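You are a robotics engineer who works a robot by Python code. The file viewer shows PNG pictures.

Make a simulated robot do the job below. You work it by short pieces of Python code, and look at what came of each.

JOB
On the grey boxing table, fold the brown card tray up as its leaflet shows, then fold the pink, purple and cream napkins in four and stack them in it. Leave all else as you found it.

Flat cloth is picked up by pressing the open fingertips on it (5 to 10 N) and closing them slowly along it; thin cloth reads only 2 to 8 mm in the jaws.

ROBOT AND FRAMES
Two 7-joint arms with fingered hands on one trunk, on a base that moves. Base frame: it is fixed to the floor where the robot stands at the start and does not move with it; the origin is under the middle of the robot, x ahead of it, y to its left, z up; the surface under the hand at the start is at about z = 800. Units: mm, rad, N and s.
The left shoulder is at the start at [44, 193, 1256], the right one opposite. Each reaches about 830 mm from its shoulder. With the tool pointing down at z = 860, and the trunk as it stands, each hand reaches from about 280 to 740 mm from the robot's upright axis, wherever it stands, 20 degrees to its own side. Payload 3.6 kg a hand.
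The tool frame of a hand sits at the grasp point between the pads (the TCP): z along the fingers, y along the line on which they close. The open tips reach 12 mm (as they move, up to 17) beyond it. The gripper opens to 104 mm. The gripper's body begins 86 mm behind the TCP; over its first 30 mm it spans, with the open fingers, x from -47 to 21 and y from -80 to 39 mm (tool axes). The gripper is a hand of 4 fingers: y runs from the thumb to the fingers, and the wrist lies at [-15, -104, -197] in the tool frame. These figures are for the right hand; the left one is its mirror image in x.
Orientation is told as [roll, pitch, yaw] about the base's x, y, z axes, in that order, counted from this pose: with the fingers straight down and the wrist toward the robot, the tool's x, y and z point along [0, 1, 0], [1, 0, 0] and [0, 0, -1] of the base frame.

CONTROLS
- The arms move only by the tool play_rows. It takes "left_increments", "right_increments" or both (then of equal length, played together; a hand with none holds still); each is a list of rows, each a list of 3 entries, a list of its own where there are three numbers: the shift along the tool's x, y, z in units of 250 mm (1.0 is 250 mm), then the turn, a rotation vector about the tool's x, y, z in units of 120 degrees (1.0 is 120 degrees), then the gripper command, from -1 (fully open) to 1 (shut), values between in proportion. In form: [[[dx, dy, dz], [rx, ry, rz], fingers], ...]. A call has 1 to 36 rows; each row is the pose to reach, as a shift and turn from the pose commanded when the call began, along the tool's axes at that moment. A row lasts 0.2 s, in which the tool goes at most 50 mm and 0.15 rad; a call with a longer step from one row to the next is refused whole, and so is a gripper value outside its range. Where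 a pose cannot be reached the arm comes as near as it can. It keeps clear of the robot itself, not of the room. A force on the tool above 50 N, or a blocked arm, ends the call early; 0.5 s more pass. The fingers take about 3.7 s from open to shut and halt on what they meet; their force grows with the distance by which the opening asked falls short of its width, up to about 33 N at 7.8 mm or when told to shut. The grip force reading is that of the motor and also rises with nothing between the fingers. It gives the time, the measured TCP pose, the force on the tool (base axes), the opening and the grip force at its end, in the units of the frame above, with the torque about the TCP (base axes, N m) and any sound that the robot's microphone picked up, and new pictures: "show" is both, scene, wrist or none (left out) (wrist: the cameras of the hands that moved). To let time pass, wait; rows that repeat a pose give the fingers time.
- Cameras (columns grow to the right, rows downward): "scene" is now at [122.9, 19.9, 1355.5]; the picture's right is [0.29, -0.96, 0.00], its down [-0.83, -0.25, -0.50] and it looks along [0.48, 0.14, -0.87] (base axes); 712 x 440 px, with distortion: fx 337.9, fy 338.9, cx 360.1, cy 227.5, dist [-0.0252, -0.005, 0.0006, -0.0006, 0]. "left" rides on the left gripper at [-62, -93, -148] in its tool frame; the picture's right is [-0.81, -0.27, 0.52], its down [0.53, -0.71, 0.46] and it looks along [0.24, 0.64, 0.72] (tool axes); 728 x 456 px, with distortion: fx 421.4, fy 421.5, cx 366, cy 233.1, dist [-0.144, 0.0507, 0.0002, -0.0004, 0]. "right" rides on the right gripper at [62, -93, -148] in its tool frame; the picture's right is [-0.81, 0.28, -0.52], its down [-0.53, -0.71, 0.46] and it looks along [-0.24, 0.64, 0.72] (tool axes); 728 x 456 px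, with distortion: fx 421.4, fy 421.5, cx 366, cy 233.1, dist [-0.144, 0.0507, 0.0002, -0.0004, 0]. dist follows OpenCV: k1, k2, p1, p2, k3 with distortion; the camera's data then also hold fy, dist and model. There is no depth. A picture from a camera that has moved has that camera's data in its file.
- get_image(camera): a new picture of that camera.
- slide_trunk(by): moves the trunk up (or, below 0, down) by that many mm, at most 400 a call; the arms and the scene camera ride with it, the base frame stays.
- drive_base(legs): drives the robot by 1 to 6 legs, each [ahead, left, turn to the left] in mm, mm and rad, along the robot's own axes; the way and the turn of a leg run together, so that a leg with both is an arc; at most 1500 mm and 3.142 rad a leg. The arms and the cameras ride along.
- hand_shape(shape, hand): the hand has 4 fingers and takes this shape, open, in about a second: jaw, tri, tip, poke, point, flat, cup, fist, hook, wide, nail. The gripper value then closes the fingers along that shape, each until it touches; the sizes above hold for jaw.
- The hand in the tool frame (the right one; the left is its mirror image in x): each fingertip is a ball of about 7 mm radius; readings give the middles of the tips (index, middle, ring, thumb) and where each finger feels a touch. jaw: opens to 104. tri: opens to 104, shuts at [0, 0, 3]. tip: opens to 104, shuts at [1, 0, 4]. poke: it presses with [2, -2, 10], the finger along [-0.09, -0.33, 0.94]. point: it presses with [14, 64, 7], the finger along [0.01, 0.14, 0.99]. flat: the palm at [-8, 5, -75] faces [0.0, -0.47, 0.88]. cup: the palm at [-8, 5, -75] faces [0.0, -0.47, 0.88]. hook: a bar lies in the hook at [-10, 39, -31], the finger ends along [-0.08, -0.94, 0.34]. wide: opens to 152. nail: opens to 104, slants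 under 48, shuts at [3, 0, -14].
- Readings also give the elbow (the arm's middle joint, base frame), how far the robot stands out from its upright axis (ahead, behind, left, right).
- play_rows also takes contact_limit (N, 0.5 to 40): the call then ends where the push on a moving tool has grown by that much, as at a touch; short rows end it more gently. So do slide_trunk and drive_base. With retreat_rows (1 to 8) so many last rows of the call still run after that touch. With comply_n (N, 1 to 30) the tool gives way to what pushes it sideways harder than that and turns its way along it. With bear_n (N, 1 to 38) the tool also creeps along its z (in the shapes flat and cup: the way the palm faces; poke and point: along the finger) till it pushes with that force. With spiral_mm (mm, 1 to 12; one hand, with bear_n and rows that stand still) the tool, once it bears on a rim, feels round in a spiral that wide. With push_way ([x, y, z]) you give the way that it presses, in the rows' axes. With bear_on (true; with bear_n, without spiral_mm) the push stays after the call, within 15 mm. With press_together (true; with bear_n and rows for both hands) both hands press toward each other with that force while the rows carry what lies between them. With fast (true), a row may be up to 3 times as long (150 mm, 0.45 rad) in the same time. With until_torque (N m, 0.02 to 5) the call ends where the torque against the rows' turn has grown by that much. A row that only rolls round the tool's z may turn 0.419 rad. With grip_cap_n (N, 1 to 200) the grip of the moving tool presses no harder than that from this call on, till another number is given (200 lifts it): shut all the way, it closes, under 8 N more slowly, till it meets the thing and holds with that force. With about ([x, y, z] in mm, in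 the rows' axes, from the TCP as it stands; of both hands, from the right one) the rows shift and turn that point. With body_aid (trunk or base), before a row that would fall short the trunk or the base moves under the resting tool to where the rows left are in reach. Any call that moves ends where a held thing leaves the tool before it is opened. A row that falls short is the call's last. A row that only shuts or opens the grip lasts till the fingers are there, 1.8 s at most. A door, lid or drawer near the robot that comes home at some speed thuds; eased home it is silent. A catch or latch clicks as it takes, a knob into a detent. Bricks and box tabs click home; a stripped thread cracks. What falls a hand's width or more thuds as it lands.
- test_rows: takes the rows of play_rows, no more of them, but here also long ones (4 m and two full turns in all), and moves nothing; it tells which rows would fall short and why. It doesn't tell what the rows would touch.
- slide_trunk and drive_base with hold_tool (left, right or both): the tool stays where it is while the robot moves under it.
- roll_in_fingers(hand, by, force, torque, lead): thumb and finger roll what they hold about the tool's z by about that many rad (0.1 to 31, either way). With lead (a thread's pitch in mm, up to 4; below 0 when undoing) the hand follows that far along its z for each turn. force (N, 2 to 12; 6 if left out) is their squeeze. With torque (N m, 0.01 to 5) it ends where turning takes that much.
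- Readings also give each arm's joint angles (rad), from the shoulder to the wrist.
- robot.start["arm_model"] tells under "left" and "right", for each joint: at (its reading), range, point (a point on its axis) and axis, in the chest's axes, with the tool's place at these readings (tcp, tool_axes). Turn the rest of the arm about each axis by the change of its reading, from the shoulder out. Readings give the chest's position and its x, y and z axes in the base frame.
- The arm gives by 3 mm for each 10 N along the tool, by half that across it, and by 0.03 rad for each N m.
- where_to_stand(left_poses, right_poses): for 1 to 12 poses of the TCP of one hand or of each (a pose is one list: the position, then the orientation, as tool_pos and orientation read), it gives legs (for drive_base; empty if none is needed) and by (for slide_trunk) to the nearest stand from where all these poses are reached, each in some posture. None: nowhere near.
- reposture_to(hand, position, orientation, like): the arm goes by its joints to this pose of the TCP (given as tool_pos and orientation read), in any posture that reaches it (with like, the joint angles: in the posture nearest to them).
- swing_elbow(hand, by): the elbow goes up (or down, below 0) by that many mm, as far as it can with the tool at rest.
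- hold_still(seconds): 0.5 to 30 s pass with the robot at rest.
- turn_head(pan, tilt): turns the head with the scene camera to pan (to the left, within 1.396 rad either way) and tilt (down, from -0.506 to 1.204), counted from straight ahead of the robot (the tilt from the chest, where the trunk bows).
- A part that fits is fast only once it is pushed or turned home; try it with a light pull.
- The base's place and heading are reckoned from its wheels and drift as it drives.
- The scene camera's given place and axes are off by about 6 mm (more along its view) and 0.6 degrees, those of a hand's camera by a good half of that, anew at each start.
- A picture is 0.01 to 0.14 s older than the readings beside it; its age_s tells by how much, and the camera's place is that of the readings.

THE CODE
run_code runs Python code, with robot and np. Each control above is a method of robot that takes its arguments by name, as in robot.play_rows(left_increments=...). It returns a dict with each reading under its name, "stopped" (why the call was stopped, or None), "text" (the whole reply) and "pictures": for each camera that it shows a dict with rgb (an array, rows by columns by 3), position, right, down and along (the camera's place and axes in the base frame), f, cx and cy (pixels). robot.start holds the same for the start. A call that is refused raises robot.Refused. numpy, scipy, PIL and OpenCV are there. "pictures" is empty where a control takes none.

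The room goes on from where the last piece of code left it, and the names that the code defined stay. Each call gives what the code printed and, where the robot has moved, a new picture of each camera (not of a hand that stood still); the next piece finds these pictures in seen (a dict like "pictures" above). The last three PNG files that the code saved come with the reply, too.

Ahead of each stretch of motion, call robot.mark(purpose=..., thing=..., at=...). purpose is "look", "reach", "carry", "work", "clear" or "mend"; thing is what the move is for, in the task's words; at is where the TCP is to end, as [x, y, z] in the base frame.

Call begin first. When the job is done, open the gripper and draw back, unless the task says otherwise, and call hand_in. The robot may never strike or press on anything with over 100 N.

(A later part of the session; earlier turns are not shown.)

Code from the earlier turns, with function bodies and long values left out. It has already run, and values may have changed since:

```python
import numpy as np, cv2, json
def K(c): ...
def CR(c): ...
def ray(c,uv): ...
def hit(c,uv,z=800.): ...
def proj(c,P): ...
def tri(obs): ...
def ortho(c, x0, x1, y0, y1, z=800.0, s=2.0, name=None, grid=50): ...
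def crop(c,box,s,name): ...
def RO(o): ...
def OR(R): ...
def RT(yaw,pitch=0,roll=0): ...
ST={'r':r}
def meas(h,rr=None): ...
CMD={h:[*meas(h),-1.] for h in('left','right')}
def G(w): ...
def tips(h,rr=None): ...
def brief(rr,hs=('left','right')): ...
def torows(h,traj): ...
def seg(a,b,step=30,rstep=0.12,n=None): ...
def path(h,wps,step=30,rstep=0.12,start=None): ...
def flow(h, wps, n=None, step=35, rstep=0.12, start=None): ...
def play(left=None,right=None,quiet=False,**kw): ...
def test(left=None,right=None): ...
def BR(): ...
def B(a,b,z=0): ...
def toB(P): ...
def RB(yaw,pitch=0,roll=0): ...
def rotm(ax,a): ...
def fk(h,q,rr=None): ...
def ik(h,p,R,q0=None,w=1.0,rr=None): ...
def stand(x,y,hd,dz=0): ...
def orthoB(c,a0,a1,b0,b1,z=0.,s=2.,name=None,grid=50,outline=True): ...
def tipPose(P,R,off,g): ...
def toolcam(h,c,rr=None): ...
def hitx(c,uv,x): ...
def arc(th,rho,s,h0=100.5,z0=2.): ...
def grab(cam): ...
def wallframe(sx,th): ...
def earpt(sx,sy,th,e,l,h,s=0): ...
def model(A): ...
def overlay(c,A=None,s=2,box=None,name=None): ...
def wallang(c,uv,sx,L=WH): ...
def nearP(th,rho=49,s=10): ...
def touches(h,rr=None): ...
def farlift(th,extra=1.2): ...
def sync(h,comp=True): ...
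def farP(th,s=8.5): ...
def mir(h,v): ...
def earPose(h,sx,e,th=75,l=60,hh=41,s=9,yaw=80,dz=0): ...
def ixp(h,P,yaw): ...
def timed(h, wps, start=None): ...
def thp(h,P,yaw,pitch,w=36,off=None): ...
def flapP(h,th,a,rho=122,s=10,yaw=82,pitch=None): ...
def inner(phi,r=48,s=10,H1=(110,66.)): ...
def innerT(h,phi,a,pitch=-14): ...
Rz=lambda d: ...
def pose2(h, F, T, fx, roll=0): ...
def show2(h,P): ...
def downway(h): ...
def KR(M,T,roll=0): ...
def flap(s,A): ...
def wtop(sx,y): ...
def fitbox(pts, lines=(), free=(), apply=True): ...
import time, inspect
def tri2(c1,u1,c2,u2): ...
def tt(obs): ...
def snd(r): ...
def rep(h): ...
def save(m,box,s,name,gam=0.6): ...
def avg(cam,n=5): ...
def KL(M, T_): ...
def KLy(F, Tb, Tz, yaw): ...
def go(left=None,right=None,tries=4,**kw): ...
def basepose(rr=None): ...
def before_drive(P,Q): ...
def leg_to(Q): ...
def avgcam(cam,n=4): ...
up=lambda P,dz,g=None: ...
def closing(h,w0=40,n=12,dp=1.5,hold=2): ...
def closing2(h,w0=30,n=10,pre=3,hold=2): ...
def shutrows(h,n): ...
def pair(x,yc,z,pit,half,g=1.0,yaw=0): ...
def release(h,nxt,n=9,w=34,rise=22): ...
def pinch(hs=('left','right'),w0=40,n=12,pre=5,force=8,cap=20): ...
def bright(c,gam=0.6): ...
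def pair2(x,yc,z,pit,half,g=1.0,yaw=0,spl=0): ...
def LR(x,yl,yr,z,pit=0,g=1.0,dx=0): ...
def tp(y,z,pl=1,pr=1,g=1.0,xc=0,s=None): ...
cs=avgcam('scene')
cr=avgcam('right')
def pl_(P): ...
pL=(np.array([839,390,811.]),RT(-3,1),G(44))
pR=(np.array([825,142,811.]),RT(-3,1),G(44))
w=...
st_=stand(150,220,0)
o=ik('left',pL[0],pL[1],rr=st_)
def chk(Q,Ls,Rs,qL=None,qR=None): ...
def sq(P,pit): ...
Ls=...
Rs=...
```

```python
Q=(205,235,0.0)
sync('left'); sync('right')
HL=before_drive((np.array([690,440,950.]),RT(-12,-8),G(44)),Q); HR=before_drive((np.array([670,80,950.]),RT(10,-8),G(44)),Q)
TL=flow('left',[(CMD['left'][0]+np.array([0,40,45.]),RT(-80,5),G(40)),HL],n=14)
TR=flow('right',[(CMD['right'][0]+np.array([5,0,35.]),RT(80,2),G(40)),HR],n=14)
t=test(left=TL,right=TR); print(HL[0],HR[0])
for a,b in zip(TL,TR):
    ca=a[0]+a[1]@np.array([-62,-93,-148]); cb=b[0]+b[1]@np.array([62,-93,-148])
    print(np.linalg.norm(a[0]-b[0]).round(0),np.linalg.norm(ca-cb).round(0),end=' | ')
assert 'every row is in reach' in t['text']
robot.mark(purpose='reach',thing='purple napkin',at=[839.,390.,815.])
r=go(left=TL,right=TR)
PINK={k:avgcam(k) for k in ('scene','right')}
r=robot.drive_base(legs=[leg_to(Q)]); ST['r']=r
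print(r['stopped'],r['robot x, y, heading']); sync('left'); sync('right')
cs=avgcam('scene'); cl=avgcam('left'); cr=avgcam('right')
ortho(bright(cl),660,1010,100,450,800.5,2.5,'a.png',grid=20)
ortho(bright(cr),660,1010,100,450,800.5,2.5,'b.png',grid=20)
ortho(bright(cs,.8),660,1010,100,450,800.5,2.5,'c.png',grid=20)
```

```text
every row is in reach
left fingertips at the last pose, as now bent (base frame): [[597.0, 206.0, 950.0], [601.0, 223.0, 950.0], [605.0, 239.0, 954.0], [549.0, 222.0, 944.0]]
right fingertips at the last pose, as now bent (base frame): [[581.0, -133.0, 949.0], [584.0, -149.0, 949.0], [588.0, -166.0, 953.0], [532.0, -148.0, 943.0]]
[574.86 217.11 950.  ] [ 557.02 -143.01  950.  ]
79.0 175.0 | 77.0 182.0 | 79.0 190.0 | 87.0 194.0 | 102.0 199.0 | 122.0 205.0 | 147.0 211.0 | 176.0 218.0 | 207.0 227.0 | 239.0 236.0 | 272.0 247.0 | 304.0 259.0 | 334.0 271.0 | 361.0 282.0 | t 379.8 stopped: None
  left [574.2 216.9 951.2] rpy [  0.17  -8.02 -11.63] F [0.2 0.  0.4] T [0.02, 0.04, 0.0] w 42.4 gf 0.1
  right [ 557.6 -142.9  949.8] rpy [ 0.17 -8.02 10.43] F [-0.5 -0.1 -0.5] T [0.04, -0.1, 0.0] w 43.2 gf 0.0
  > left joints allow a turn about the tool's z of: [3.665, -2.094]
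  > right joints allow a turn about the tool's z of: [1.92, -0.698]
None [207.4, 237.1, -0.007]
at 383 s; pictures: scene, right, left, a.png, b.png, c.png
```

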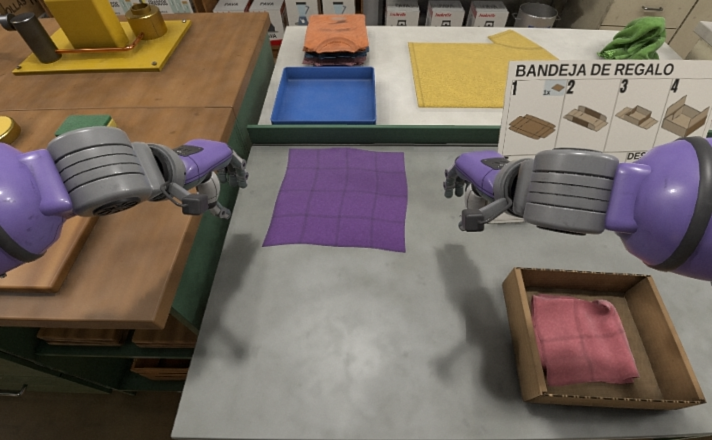

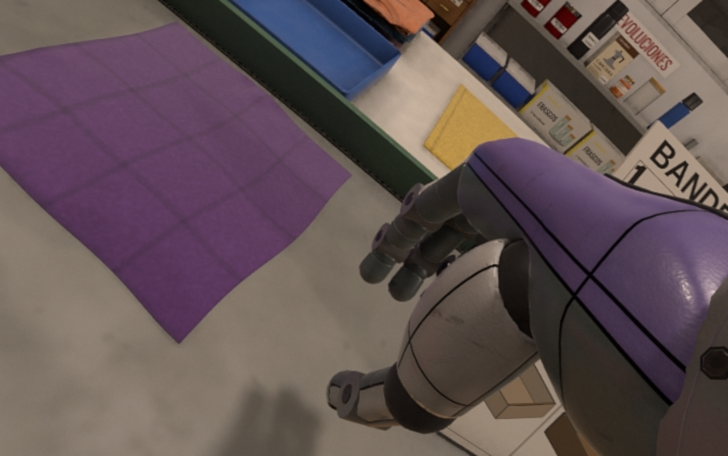

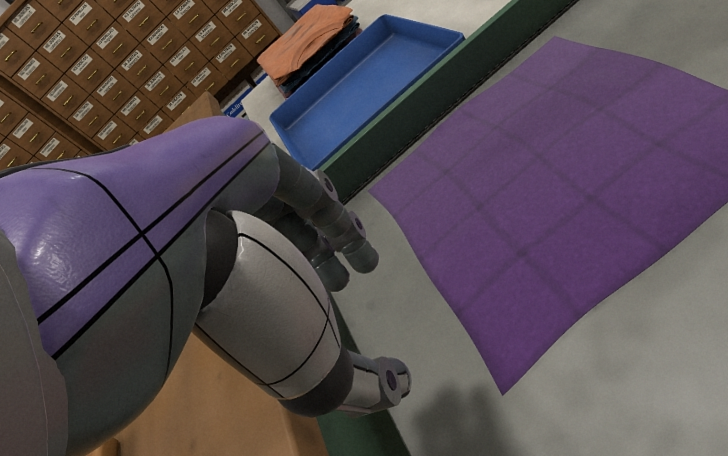

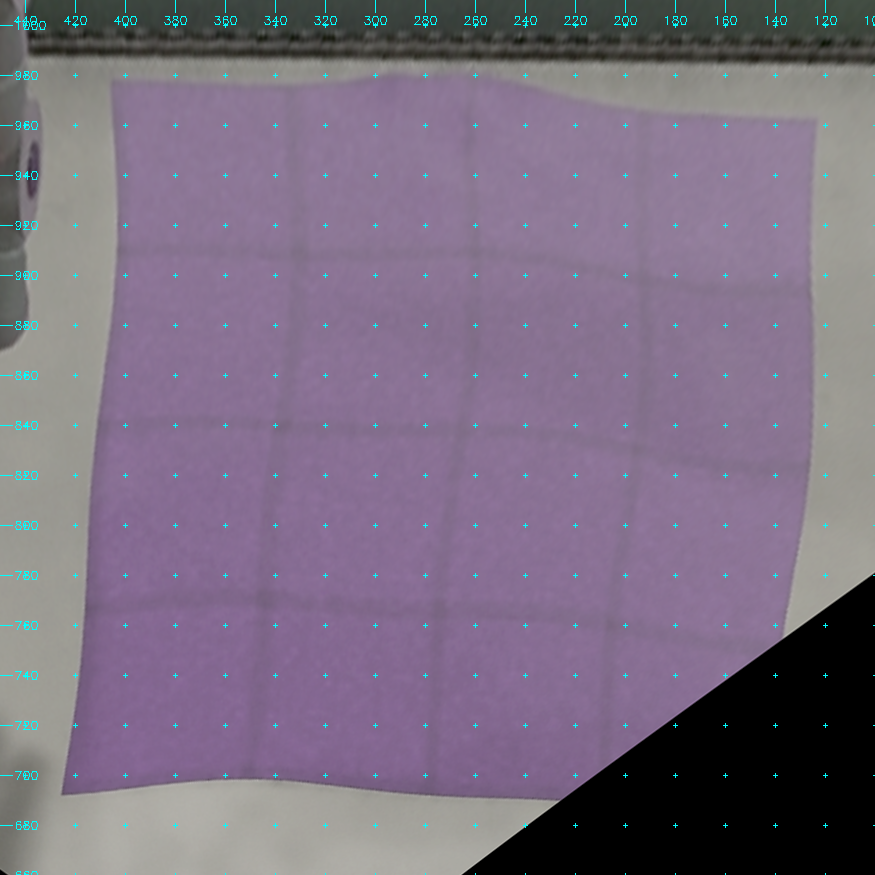

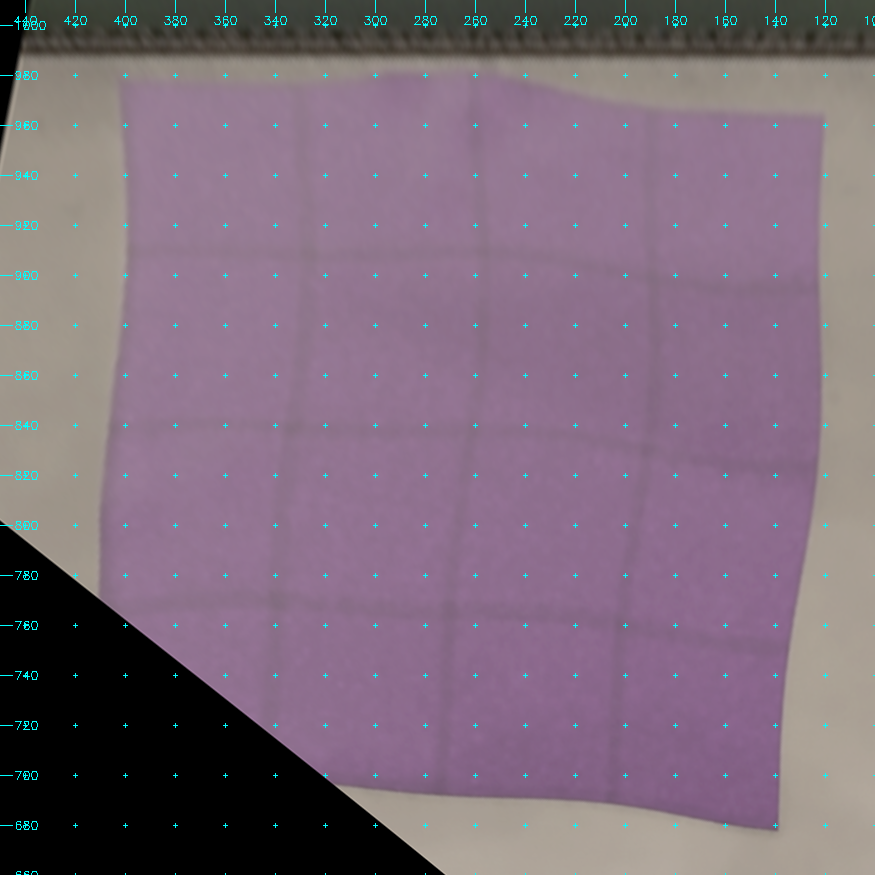

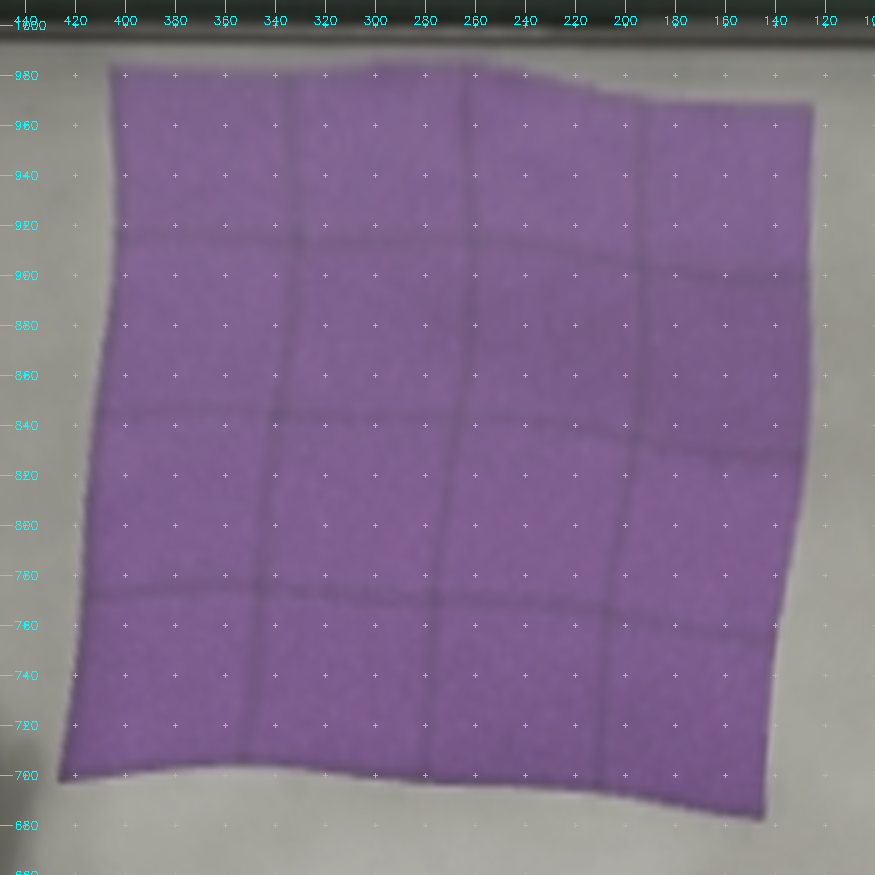

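```python
gL=(np.array([836.5,389,816.]),RT(-3.5,1),G(44)); gR=(np.array([821.5,145,816.]),RT(-3.5,1),G(44))
TL=flow('left',[up(gL,40),gL],n=9); TR=flow('right',[up(gR,40),gR],n=9)
t=test(left=TL,right=TR)
assert 'every row is in reach' in t['text']
r=go(left=TL,right=TR,quiet=True)
robot.mark(purpose='work',thing='purple napkin, first fold',at=[836.,389.,812.])
r=pinch(w0=44,n=12,pre=4)
PL=(CMD['left'][0].copy(),CMD['left'][1],1.0); PR=(CMD['right'][0].copy(),CMD['right'][1],1.0)
ds=(5,12,24,40,62,86,110,130,146,154)
r=play(left=[up(PL,d) for d in ds],right=[up(PR,d) for d in ds])
```

```text
every row is in reach
left fingertips at the last pose, as now bent (base frame): [[865.0, 382.0, 811.0], [866.0, 399.0, 811.0], [867.0, 416.0, 815.0], [807.0, 391.0, 813.0]]
right fingertips at the last pose, as now bent (base frame): [[851.0, 149.0, 812.0], [850.0, 132.0, 812.0], [849.0, 115.0, 816.0], [792.0, 147.0, 814.0]]
pinch: stopped in row 10 (left hand): the held thing left the tool; the commanded pose is now the measured one [18.9, 18.4] [[-1.2, -0.2, 5.3], [-0.2, -0.1, 1.7]]
pinch: None [5.4, 6.8] [[-0.3, -0.8, 7.7], [0.5, 0.2, 7.6]]
left [839.4, 389.2, 810.8] [[-4.3, 6.6, 2.0], [10.3, 5.8, 1.9], [28.0, 4.9, -0.1], [0.9, 1.1, -1.4]] None 19.7
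right [824.8, 146.3, 809.4] [[5.0, 7.6, 2.0], [-10.4, 6.5, 1.8], [-28.8, 6.2, 0.0], [-0.2, 2.3, -2.2]] None 20.0
t 392.6 stopped: stopped in row 4 (left hand): the held thing left the tool; the commanded pose is now the measured one
  left [838.4 390.7 832. ] rpy [ 0.11  0.57 -3.5 ] F [-0.1  0.   0.4] T [0.01, 0.0, -0.01] w 0.0 gf 5.4
  right [824.2 144.7 830.3] rpy [ 0.11  0.52 -3.5 ] F [-0.7 -0.1 -0.2] T [0.02, -0.1, 0.0] w 0.0 gf 0.1
  > left joints allow a turn about the tool's z of: [0.349, -1.222]
  > right joints allow a turn about the tool's z of: [1.047, -0.524]
  > stopped in row 4 (left hand): the held thing left the tool; the commanded pose is now the measured one
at 393 s; pictures: scene, right, left
```

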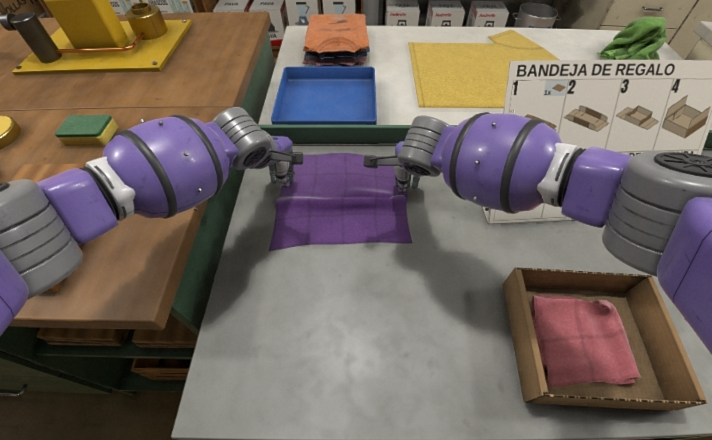

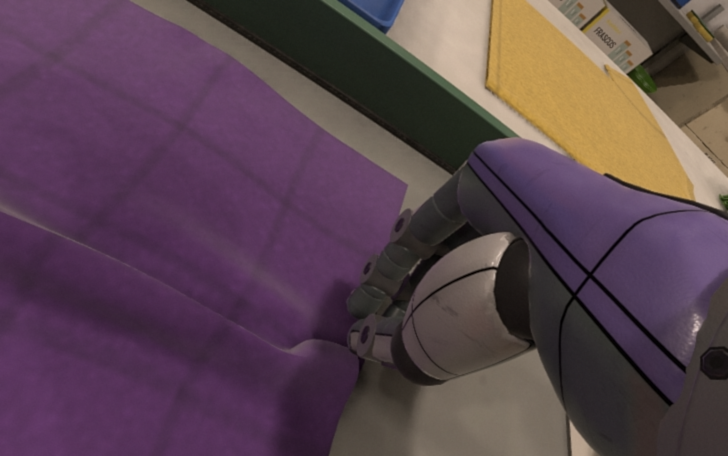

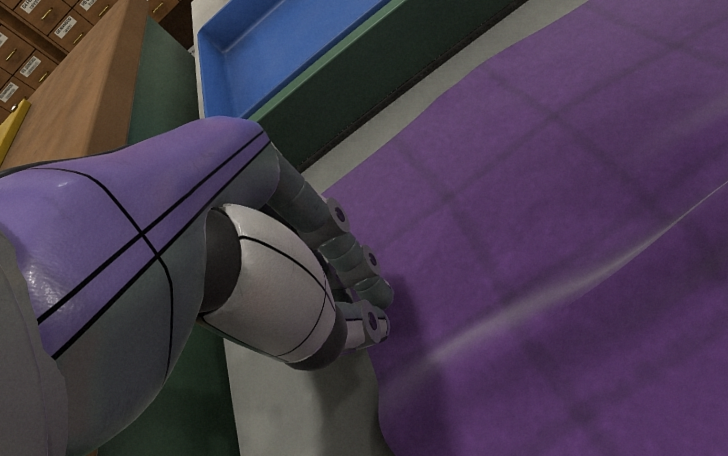

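```python
cs=avgcam('scene'); cl=avgcam('left'); cr=avgcam('right')
def contrast(c,gam=0.7,k=2.2):
    c=dict(c); a=(c['rgb']/255.)**gam*255
    import cv2
    m=cv2.GaussianBlur(a,(0,0),14); c['rgb']=np.clip(m+k*(cv2.GaussianBlur(a,(0,0),0.8)-m),0,255).astype(np.uint8); return c
ortho(contrast(cl),660,1010,100,450,800.5,2.5,'a.png',grid=20)
ortho(contrast(cr),660,1010,100,450,800.5,2.5,'b.png',grid=20)
ortho(contrast(cs),660,1010,100,450,800.5,2.5,'c.png',grid=20)
```

```text
at 393 s; pictures: a.png, b.png, c.png
```

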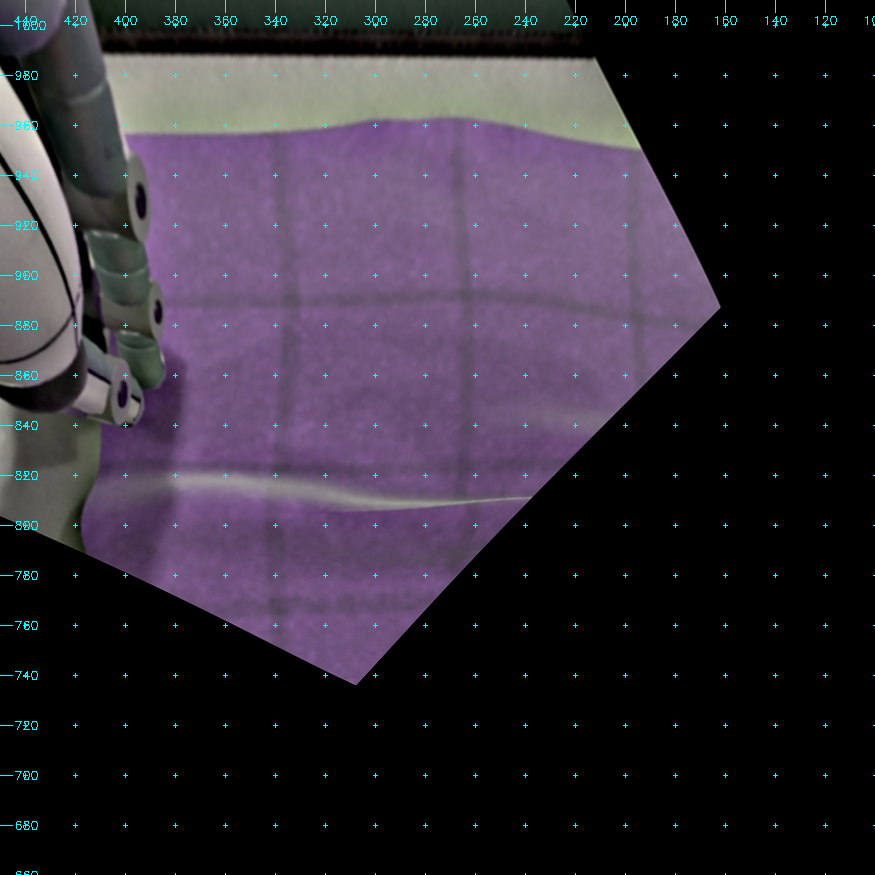

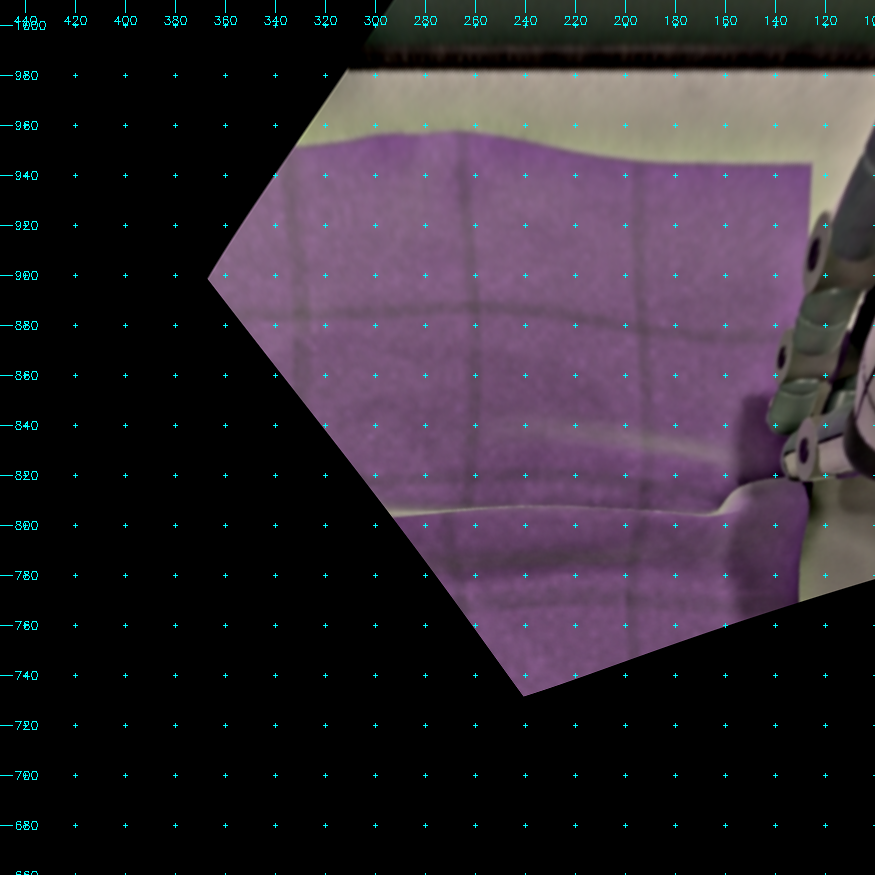

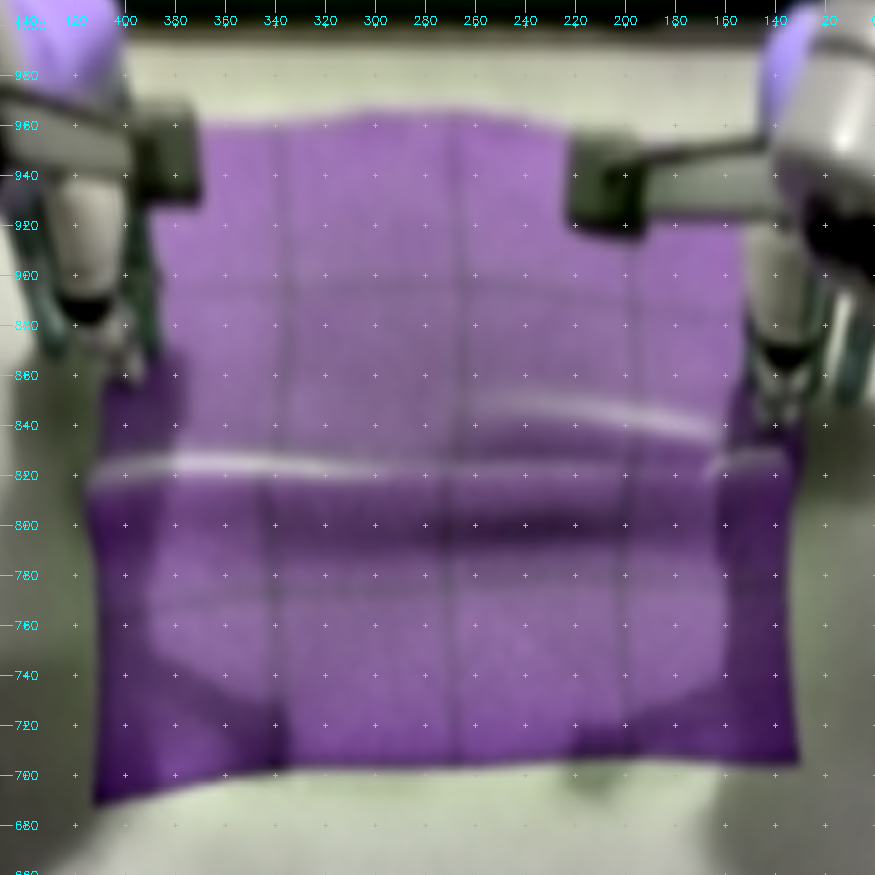

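```python
sync('left'); sync('right')
gL=(np.array([823,389,816.]),RT(-1,0.5),G(62)); gR=(np.array([822,149,816.]),RT(-1,0.5),G(62))
robot.mark(purpose='mend',thing='purple napkin',at=[823.,389.,812.])
a=(np.array([828,389,838.]),gL[1],G(62)); b=(np.array([823,148,838.]),gR[1],G(62))
TL=[(p_,R_,G(62)) for p_,R_,_ in seg(tuple(CMD['left']),a,n=9)]+seg(a,gL,n=3); TR=[(p_,R_,G(62)) for p_,R_,_ in seg(tuple(CMD['right']),b,n=9)]+seg(b,gR,n=3)
r=go(left=TL,right=TR)
robot.mark(purpose='work',thing='purple napkin, first fold',at=[823.,389.,812.])
r=pinch(w0=62,n=16,pre=4,force=6)
```

```text
t 395.6 stopped: None
  left [823.5 388.7 816. ] rpy [ 0.   0.4 -1.2] F [0.  0.  0.2] T [0.02, 0.0, 0.01] w 64.0 gf 0.1
  right [822.4 149.  815.8] rpy [ 0.11  0.4  -0.92] F [-0.3 -0.1  0. ] T [0.02, -0.05, 0.0] w 61.8 gf 0.2
  > left joints allow a turn about the tool's z of: [0.524, -1.222]
  > right joints allow a turn about the tool's z of: [1.047, -0.524]
pinch: None [5.4, 10.8] [[-0.6, 0.2, 6.3], [-1.1, 0.0, 5.8]]
left [823.6, 389.5, 811.8] [[-7.2, 10.8, 3.2], [11.0, 8.4, 2.9], [26.8, 5.7, -0.1], [-0.3, -2.9, 0.9]] None 19.7
right [822.1, 149.8, 810.3] [[6.1, 12.2, 2.5], [-11.6, 12.0, 2.9], [-28.1, 9.1, 0.8], [0.4, -2.8, -0.3]] None 20.0
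at 407 s; pictures: scene, right, left
```

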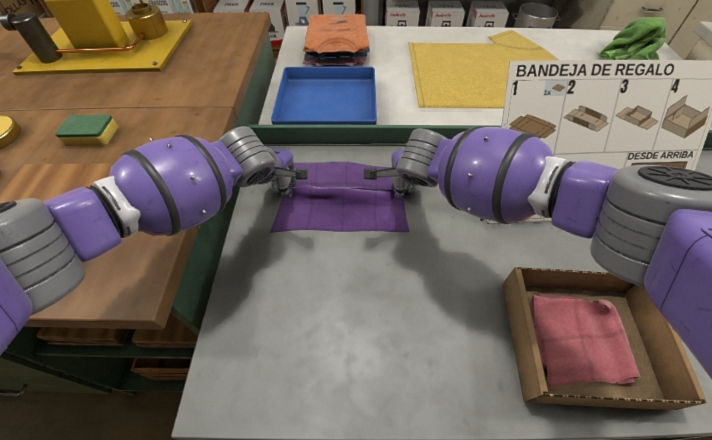

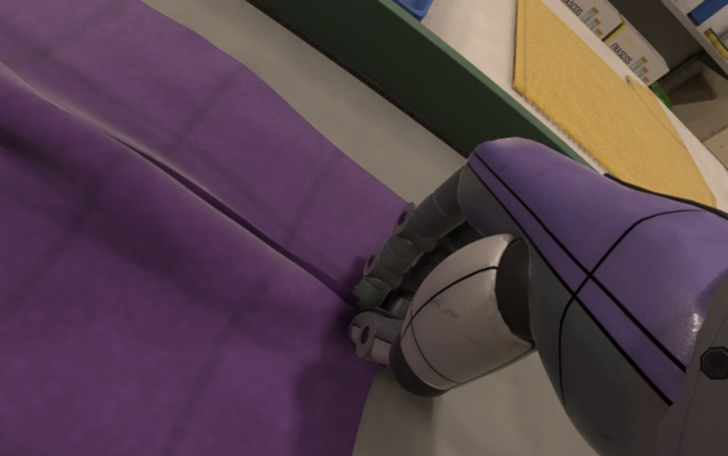

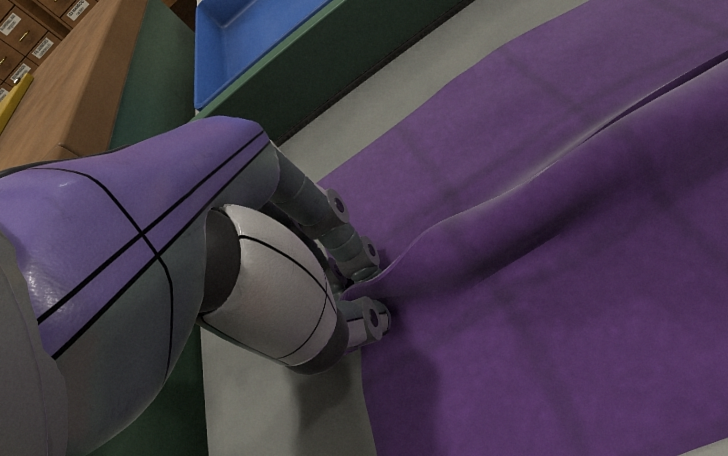

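```python
PL=(CMD['left'][0].copy(),CMD['left'][1],1.0); PR=(CMD['right'][0].copy(),CMD['right'][1],1.0)
ds=(5,12,24,40,62,86,108,126,140,148)
r=play(left=[up(PL,d) for d in ds],right=[up(PR,d) for d in ds])
cs=avgcam('scene'); save(cs['rgb'].astype(float),(230,100,460,260),5,'a.png')
```

```text
t 409.5 stopped: None
  left [823.7 388.8 956.7] rpy [ 0.   0.4 -1.2] F [ 0.  -0.1  0.1] T [-0.01, 0.0, -0.01] w 3.8 gf 20.1
  right [822.7 149.2 955.5] rpy [ 0.11  0.4  -0.92] F [-0.3 -0.1 -0.4] T [0.06, -0.08, 0.02] w 7.3 gf 20.0
  > left joints allow a turn about the tool's z of: [1.396, -1.571]
  > right joints allow a turn about the tool's z of: [1.396, -1.571]
at 411 s; pictures: scene, right, left, a.png
```

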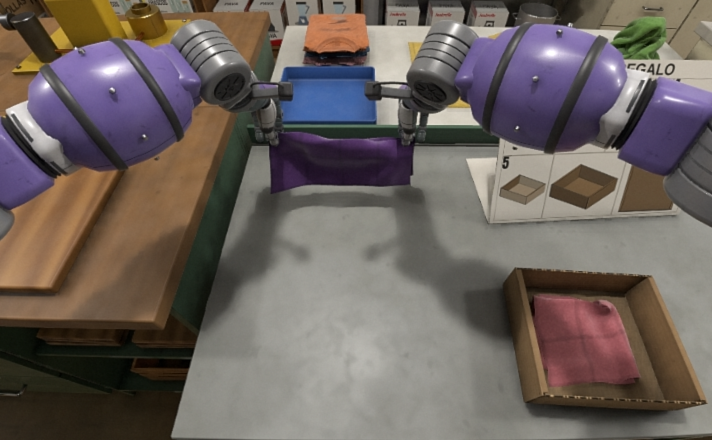

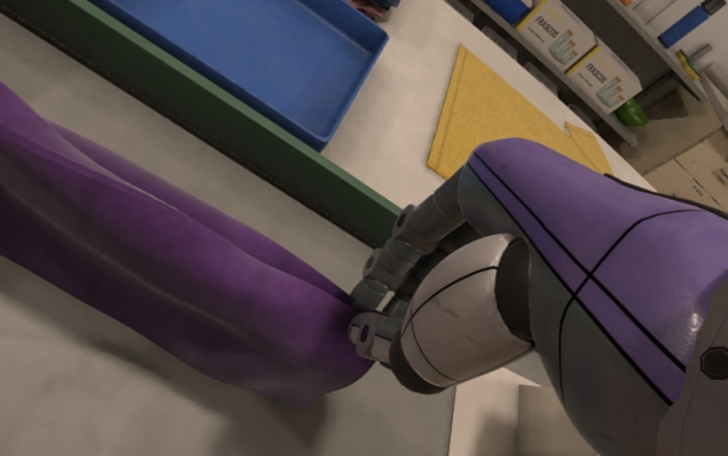

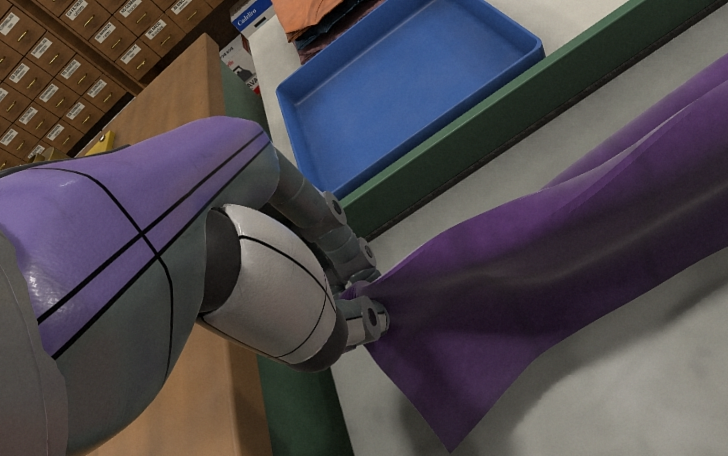

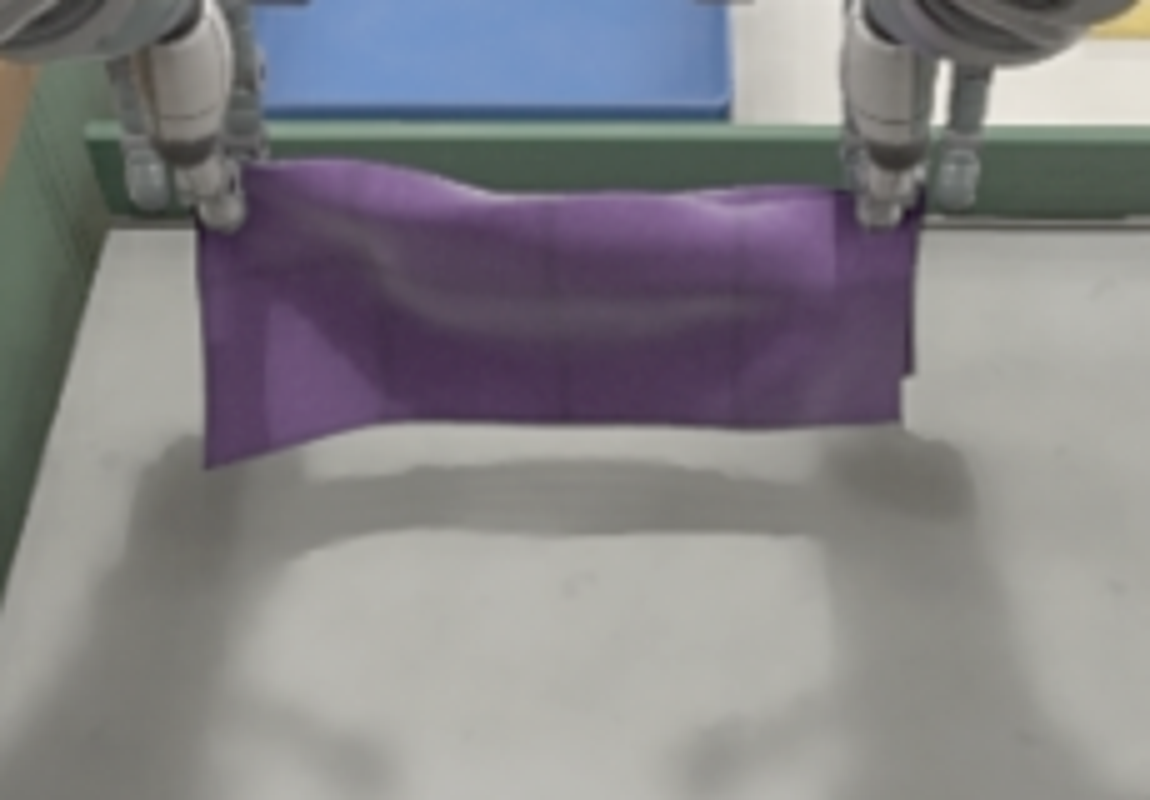

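```python
half=float(np.linalg.norm((CMD['left'][0]-CMD['right'][0])[:2]))/2+1.0; print(half)
wp=[pair(680,250,955,2,half),pair(552,235,948,5,half),pair(560,235,920,8,half),pair(628,235,864,16,half),pair(682,235,828,23,half),pair(704,235,820,25,half)]
TL=flow('left',[w[0] for w in wp[:2]],n=10); TR=flow('right',[w[1] for w in wp[:2]],n=10)
TL+=flow('left',[w[0] for w in wp[2:]],n=14,start=wp[1][0]); TR+=flow('right',[w[1] for w in wp[2:]],n=14,start=wp[1][1])
t=test(left=TL,right=TR)
if 'every row is in reach' in t['text']:
    robot.mark(purpose='work',thing='purple napkin, first fold',at=[float(v) for v in wp[-1][0][0]])
    r=play(left=TL,right=TR)
    cs=avgcam('scene'); cl=avgcam('left'); cr=avgcam('right')
    ortho(contrast(cs),520,780,60,410,802,2.5,'c.png',grid=20)
```

```text
120.83537974035458
every row is in reach
left fingertips at the last pose, as now bent (base frame): [[712.0, 349.0, 811.0], [708.0, 366.0, 814.0], [708.0, 382.0, 817.0], [700.0, 354.0, 820.0]]
right fingertips at the last pose, as now bent (base frame): [[713.0, 120.0, 810.0], [712.0, 103.0, 811.0], [709.0, 86.0, 815.0], [700.0, 115.0, 819.0]]
t 416.0 stopped: None
  left [703.2 354.5 819.8] rpy [-0.29 25.32 -0.11] F [-0.2 -0.3  0.4] T [-0.02, -0.03, 0.02] w 3.8 gf 19.4
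  right [703.2 113.6 818.8] rpy [-0.11 24.98 -0.4 ] F [-0.7  0.   0. ] T [0.1, -0.1, 0.0] w 7.3 gf 20.3
  > left joints allow a turn about the tool's z of: [1.396, -1.396]
  > right joints allow a turn about the tool's z of: [1.396, -1.396]
at 416 s; pictures: scene, right, left, c.png
```

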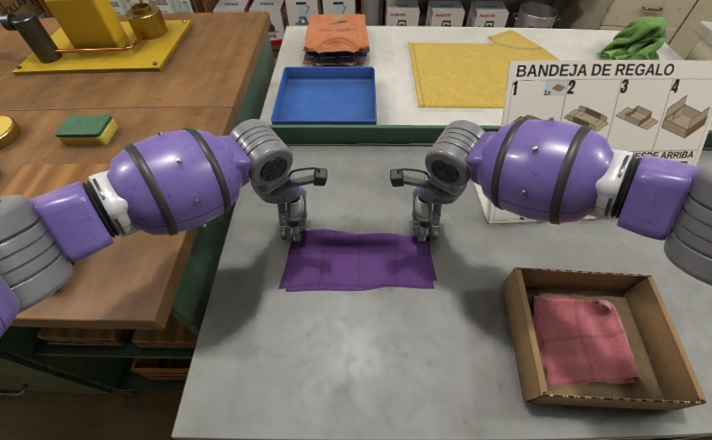

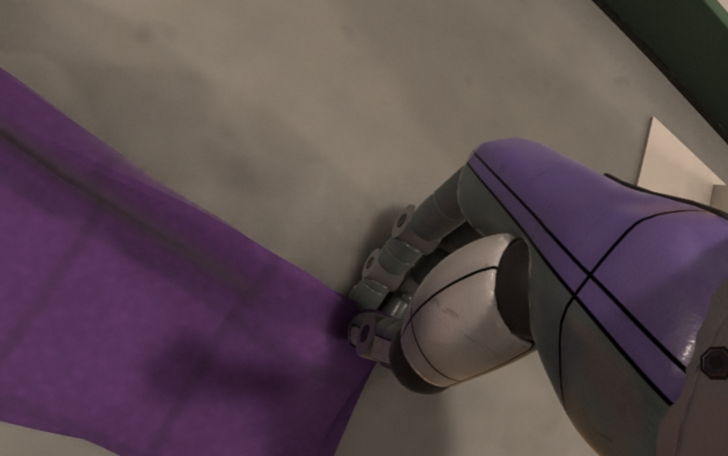

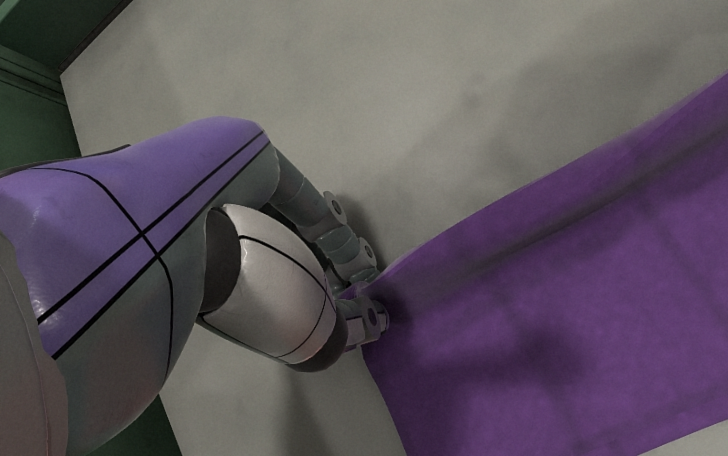

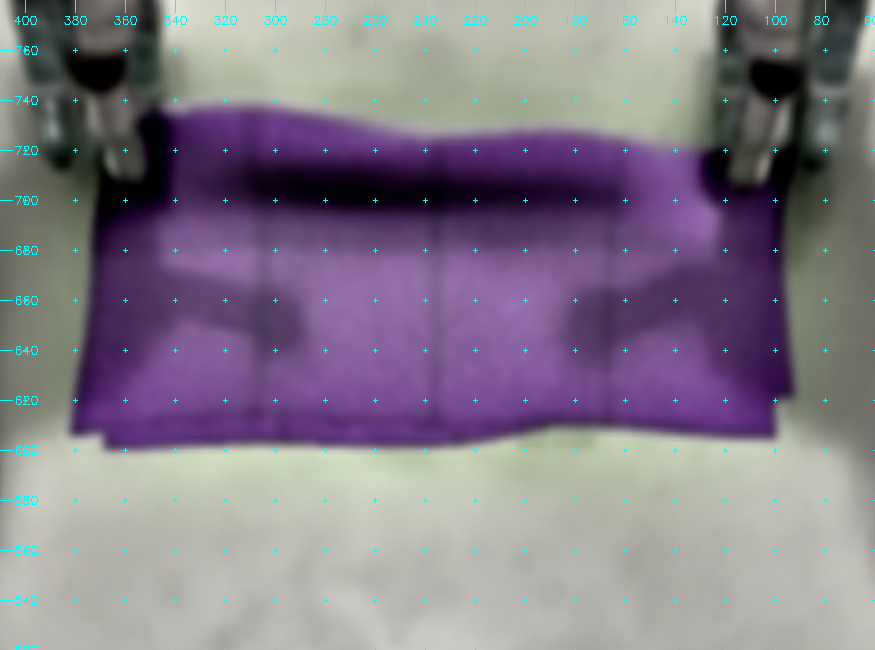

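```python
def release2(h,nxt,n=12):
    p_,R_,_=CMD[h]
    a=[(p_+np.array([dx,0,dz]),R_,G(w)) for dx,dz,w in ((0,1,12),(2,3,20),(4,5,28),(7,8,36),(10,12,44),(12,20,48))]
    b=(p_+np.array([10,0,52.]),R_,G(54))
    return a+flow(h,[b,nxt],n=n,start=a[-1])
hL=(np.array([700,280,890.]),RT(-70,0),G(72)); hR=(np.array([622,188,890.]),RT(70,0),G(72))
TL=release2('left',hL,n=13); TR=release2('right',hR,n=13)
t=test(left=TL,right=TR)
if 'every row is in reach' in t['text']:
    robot.mark(purpose='reach',thing='purple napkin, second fold',at=[705.,235.,812.])
    r=go(left=TL,right=TR)
    cs=avgcam('scene'); cl=avgcam('left'); cr=avgcam('right')
    ortho(contrast(cl),540,790,60,410,802,2.5,'a.png',grid=20)
    ortho(contrast(cr),540,790,60,410,802,2.5,'b.png',grid=20)
    ortho(contrast(cs),540,790,60,410,802,2.5,'c.png',grid=20)
```

```text
every row is in reach
left fingertips at the last pose, as now bent (base frame): [[698.0, 266.0, 886.0], [713.0, 276.0, 886.0], [727.0, 283.0, 889.0], [699.0, 280.0, 889.0]]
right fingertips at the last pose, as now bent (base frame): [[620.0, 202.0, 885.0], [636.0, 195.0, 886.0], [651.0, 185.0, 888.0], [620.0, 186.0, 888.0]]
t 420.7 stopped: None
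  left [700.3 279.1 889.5] rpy [ -0.4    0.   -69.67] F [0.1 0.2 0.2] T [-0.01, 0.02, -0.01] w 71.3 gf 0.0
  right [621.9 187.7 889.1] rpy [ 0.   0.  69.9] F [-0.7 -0.4 -0.5] T [0.09, -0.09, -0.04] w 73.7 gf 0.1
  > left joints allow a turn about the tool's z of: [1.92, -2.094]
  > right joints allow a turn about the tool's z of: [2.793, -2.967]
at 421 s; pictures: scene, right, left, a.png, b.png, c.png
```

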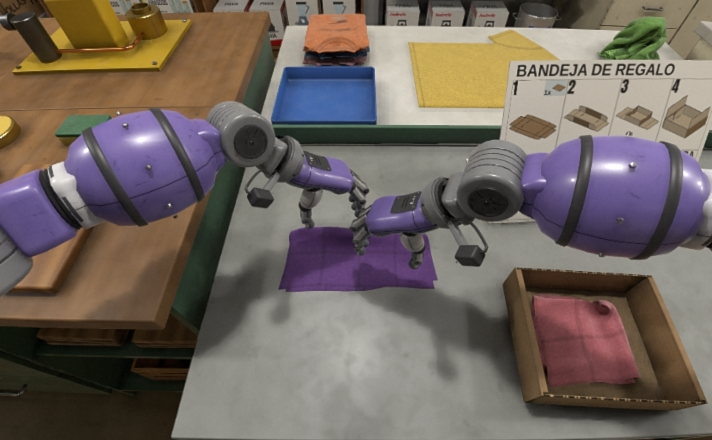

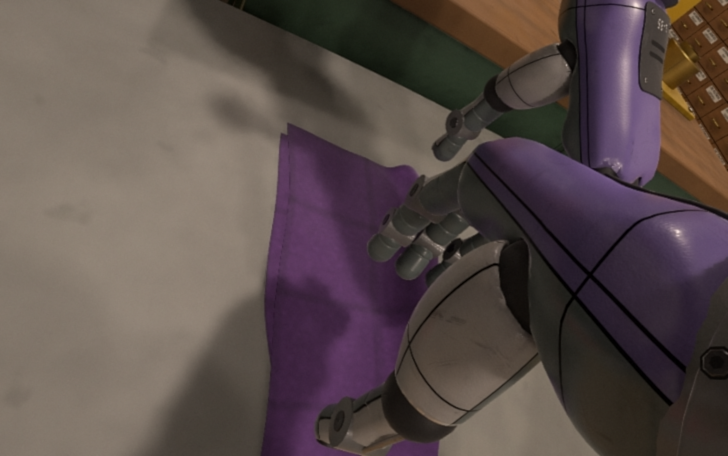

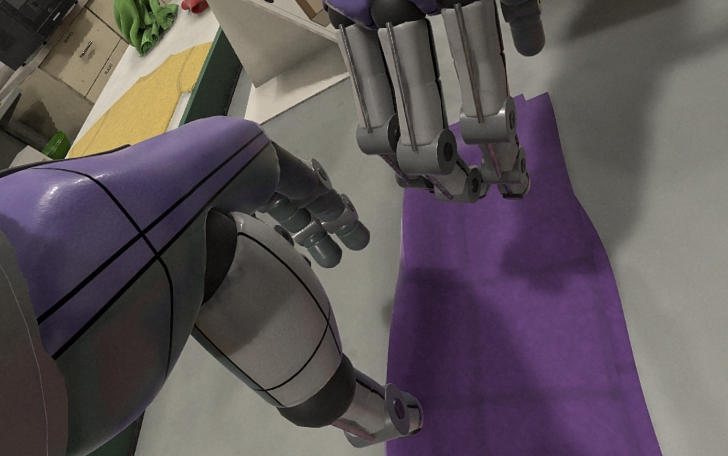

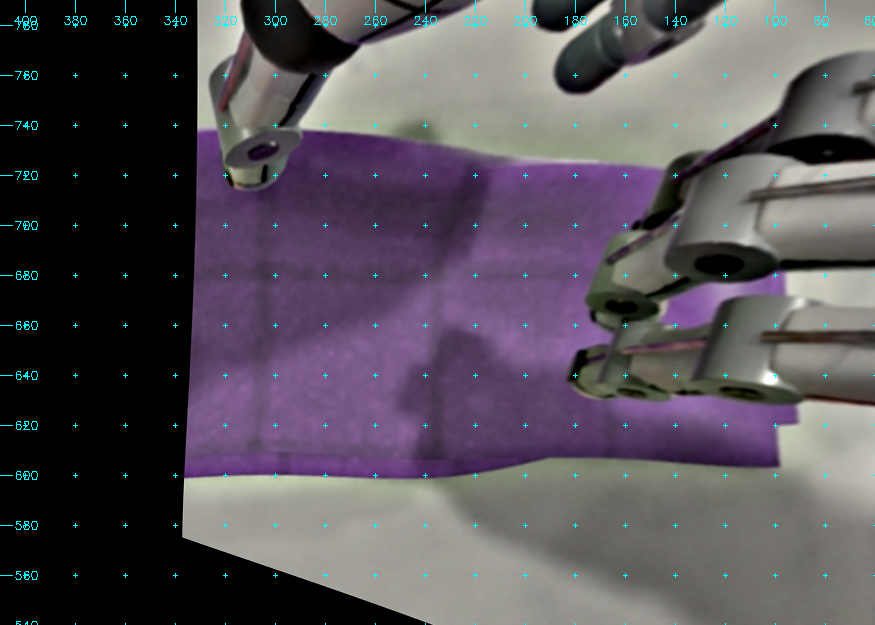

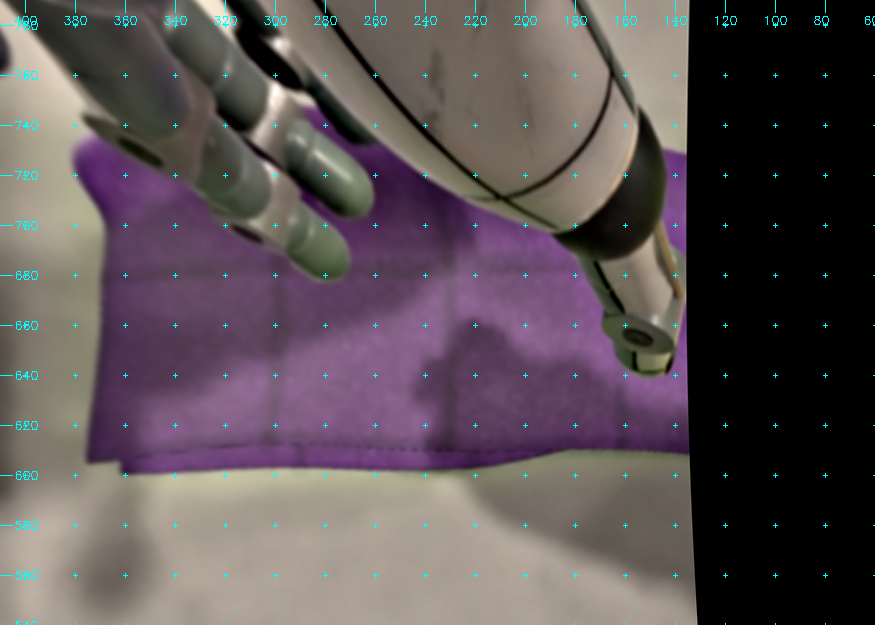

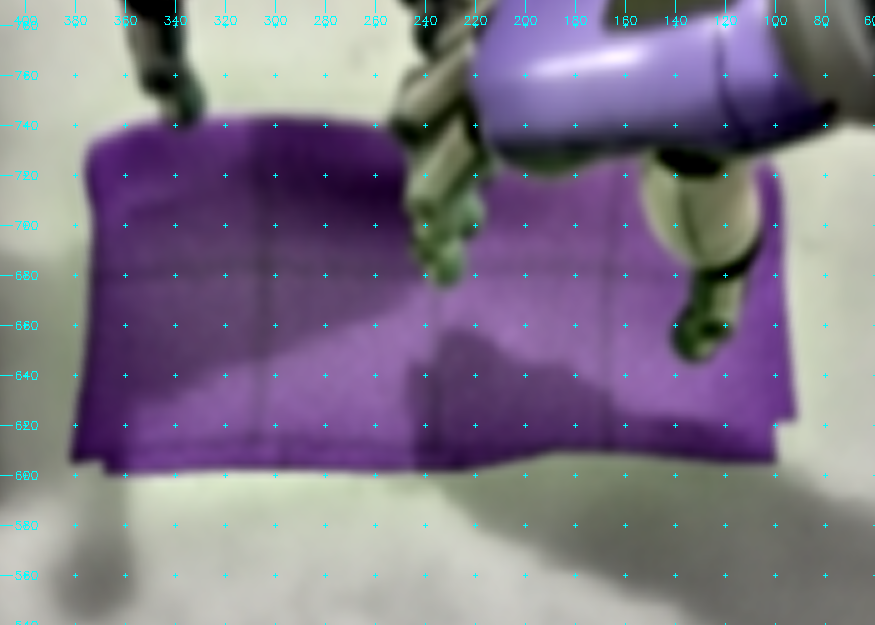

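```python
gL=(np.array([703,231,818.]),RT(-90,1),G(72)); gR=(np.array([623,231,817.]),RT(90,1),G(72))
TL=flow('left',[up(gL,28),gL],n=6); TR=flow('right',[up(gR,28),gR],n=6)
t=test(left=TL,right=TR)
assert 'every row is in reach' in t['text']
r=go(left=TL,right=TR,quiet=True)
robot.mark(purpose='work',thing='purple napkin, second fold',at=[703.,231.,812.])
r=pinch(w0=72,n=18,pre=4,force=7.5)
PL=(CMD['left'][0].copy(),CMD['left'][1],1.0); PR=(CMD['right'][0].copy(),CMD['right'][1],1.0)
ds=(5,12,24,40,60,80,100,118,134,142)
r=play(left=[up(PL,d) for d in ds],right=[up(PR,d) for d in ds])
cs=avgcam('scene'); cl=avgcam('left'); cr=avgcam('right')
save(cs['rgb'].astype(float),(270,140,450,310),5,'b.png')
save(cr['rgb'].astype(float),(220,200,560,456),3,'c.png',0.5)
```

```text
every row is in reach
left fingertips at the last pose, as now bent (base frame): [[697.0, 187.0, 813.0], [714.0, 187.0, 813.0], [731.0, 186.0, 817.0], [703.0, 274.0, 815.0]]
right fingertips at the last pose, as now bent (base frame): [[617.0, 274.0, 811.0], [634.0, 274.0, 811.0], [651.0, 274.0, 814.0], [623.0, 187.0, 814.0]]
pinch: None [6.5, 8.1] [[1.1, 1.3, 9.0], [0.4, -0.1, 8.2]]
left [703.8, 229.5, 813.2] [[-5.9, 11.0, 3.9], [12.0, 10.1, 3.3], [28.0, 6.4, 1.6], [-1.3, -3.0, 1.0]] None 19.9
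right [623.6, 230.9, 811.6] [[6.3, 10.8, 3.0], [-10.5, 11.0, 3.3], [-28.1, 6.6, 0.7], [2.1, -2.6, 0.1]] None 20.2
t 436.1 stopped: None
  left [703.4 229.5 951. ] rpy [ -0.4   0.8 -89.5] F [-0.1 -0.1  0. ] T [0.0, -0.01, 0.01] w 4.6 gf 19.8
  right [623.6 231.3 949.9] rpy [ 0.11  1.09 89.78] F [-0.2  0.3 -0.2] T [0.03, -0.05, -0.02] w 3.8 gf 20.0
  > left joints allow a turn about the tool's z of: [1.396, -1.396]
  > right joints allow a turn about the tool's z of: [2.443, -1.222]
at 436 s; pictures: scene, right, left, b.png, c.png
```

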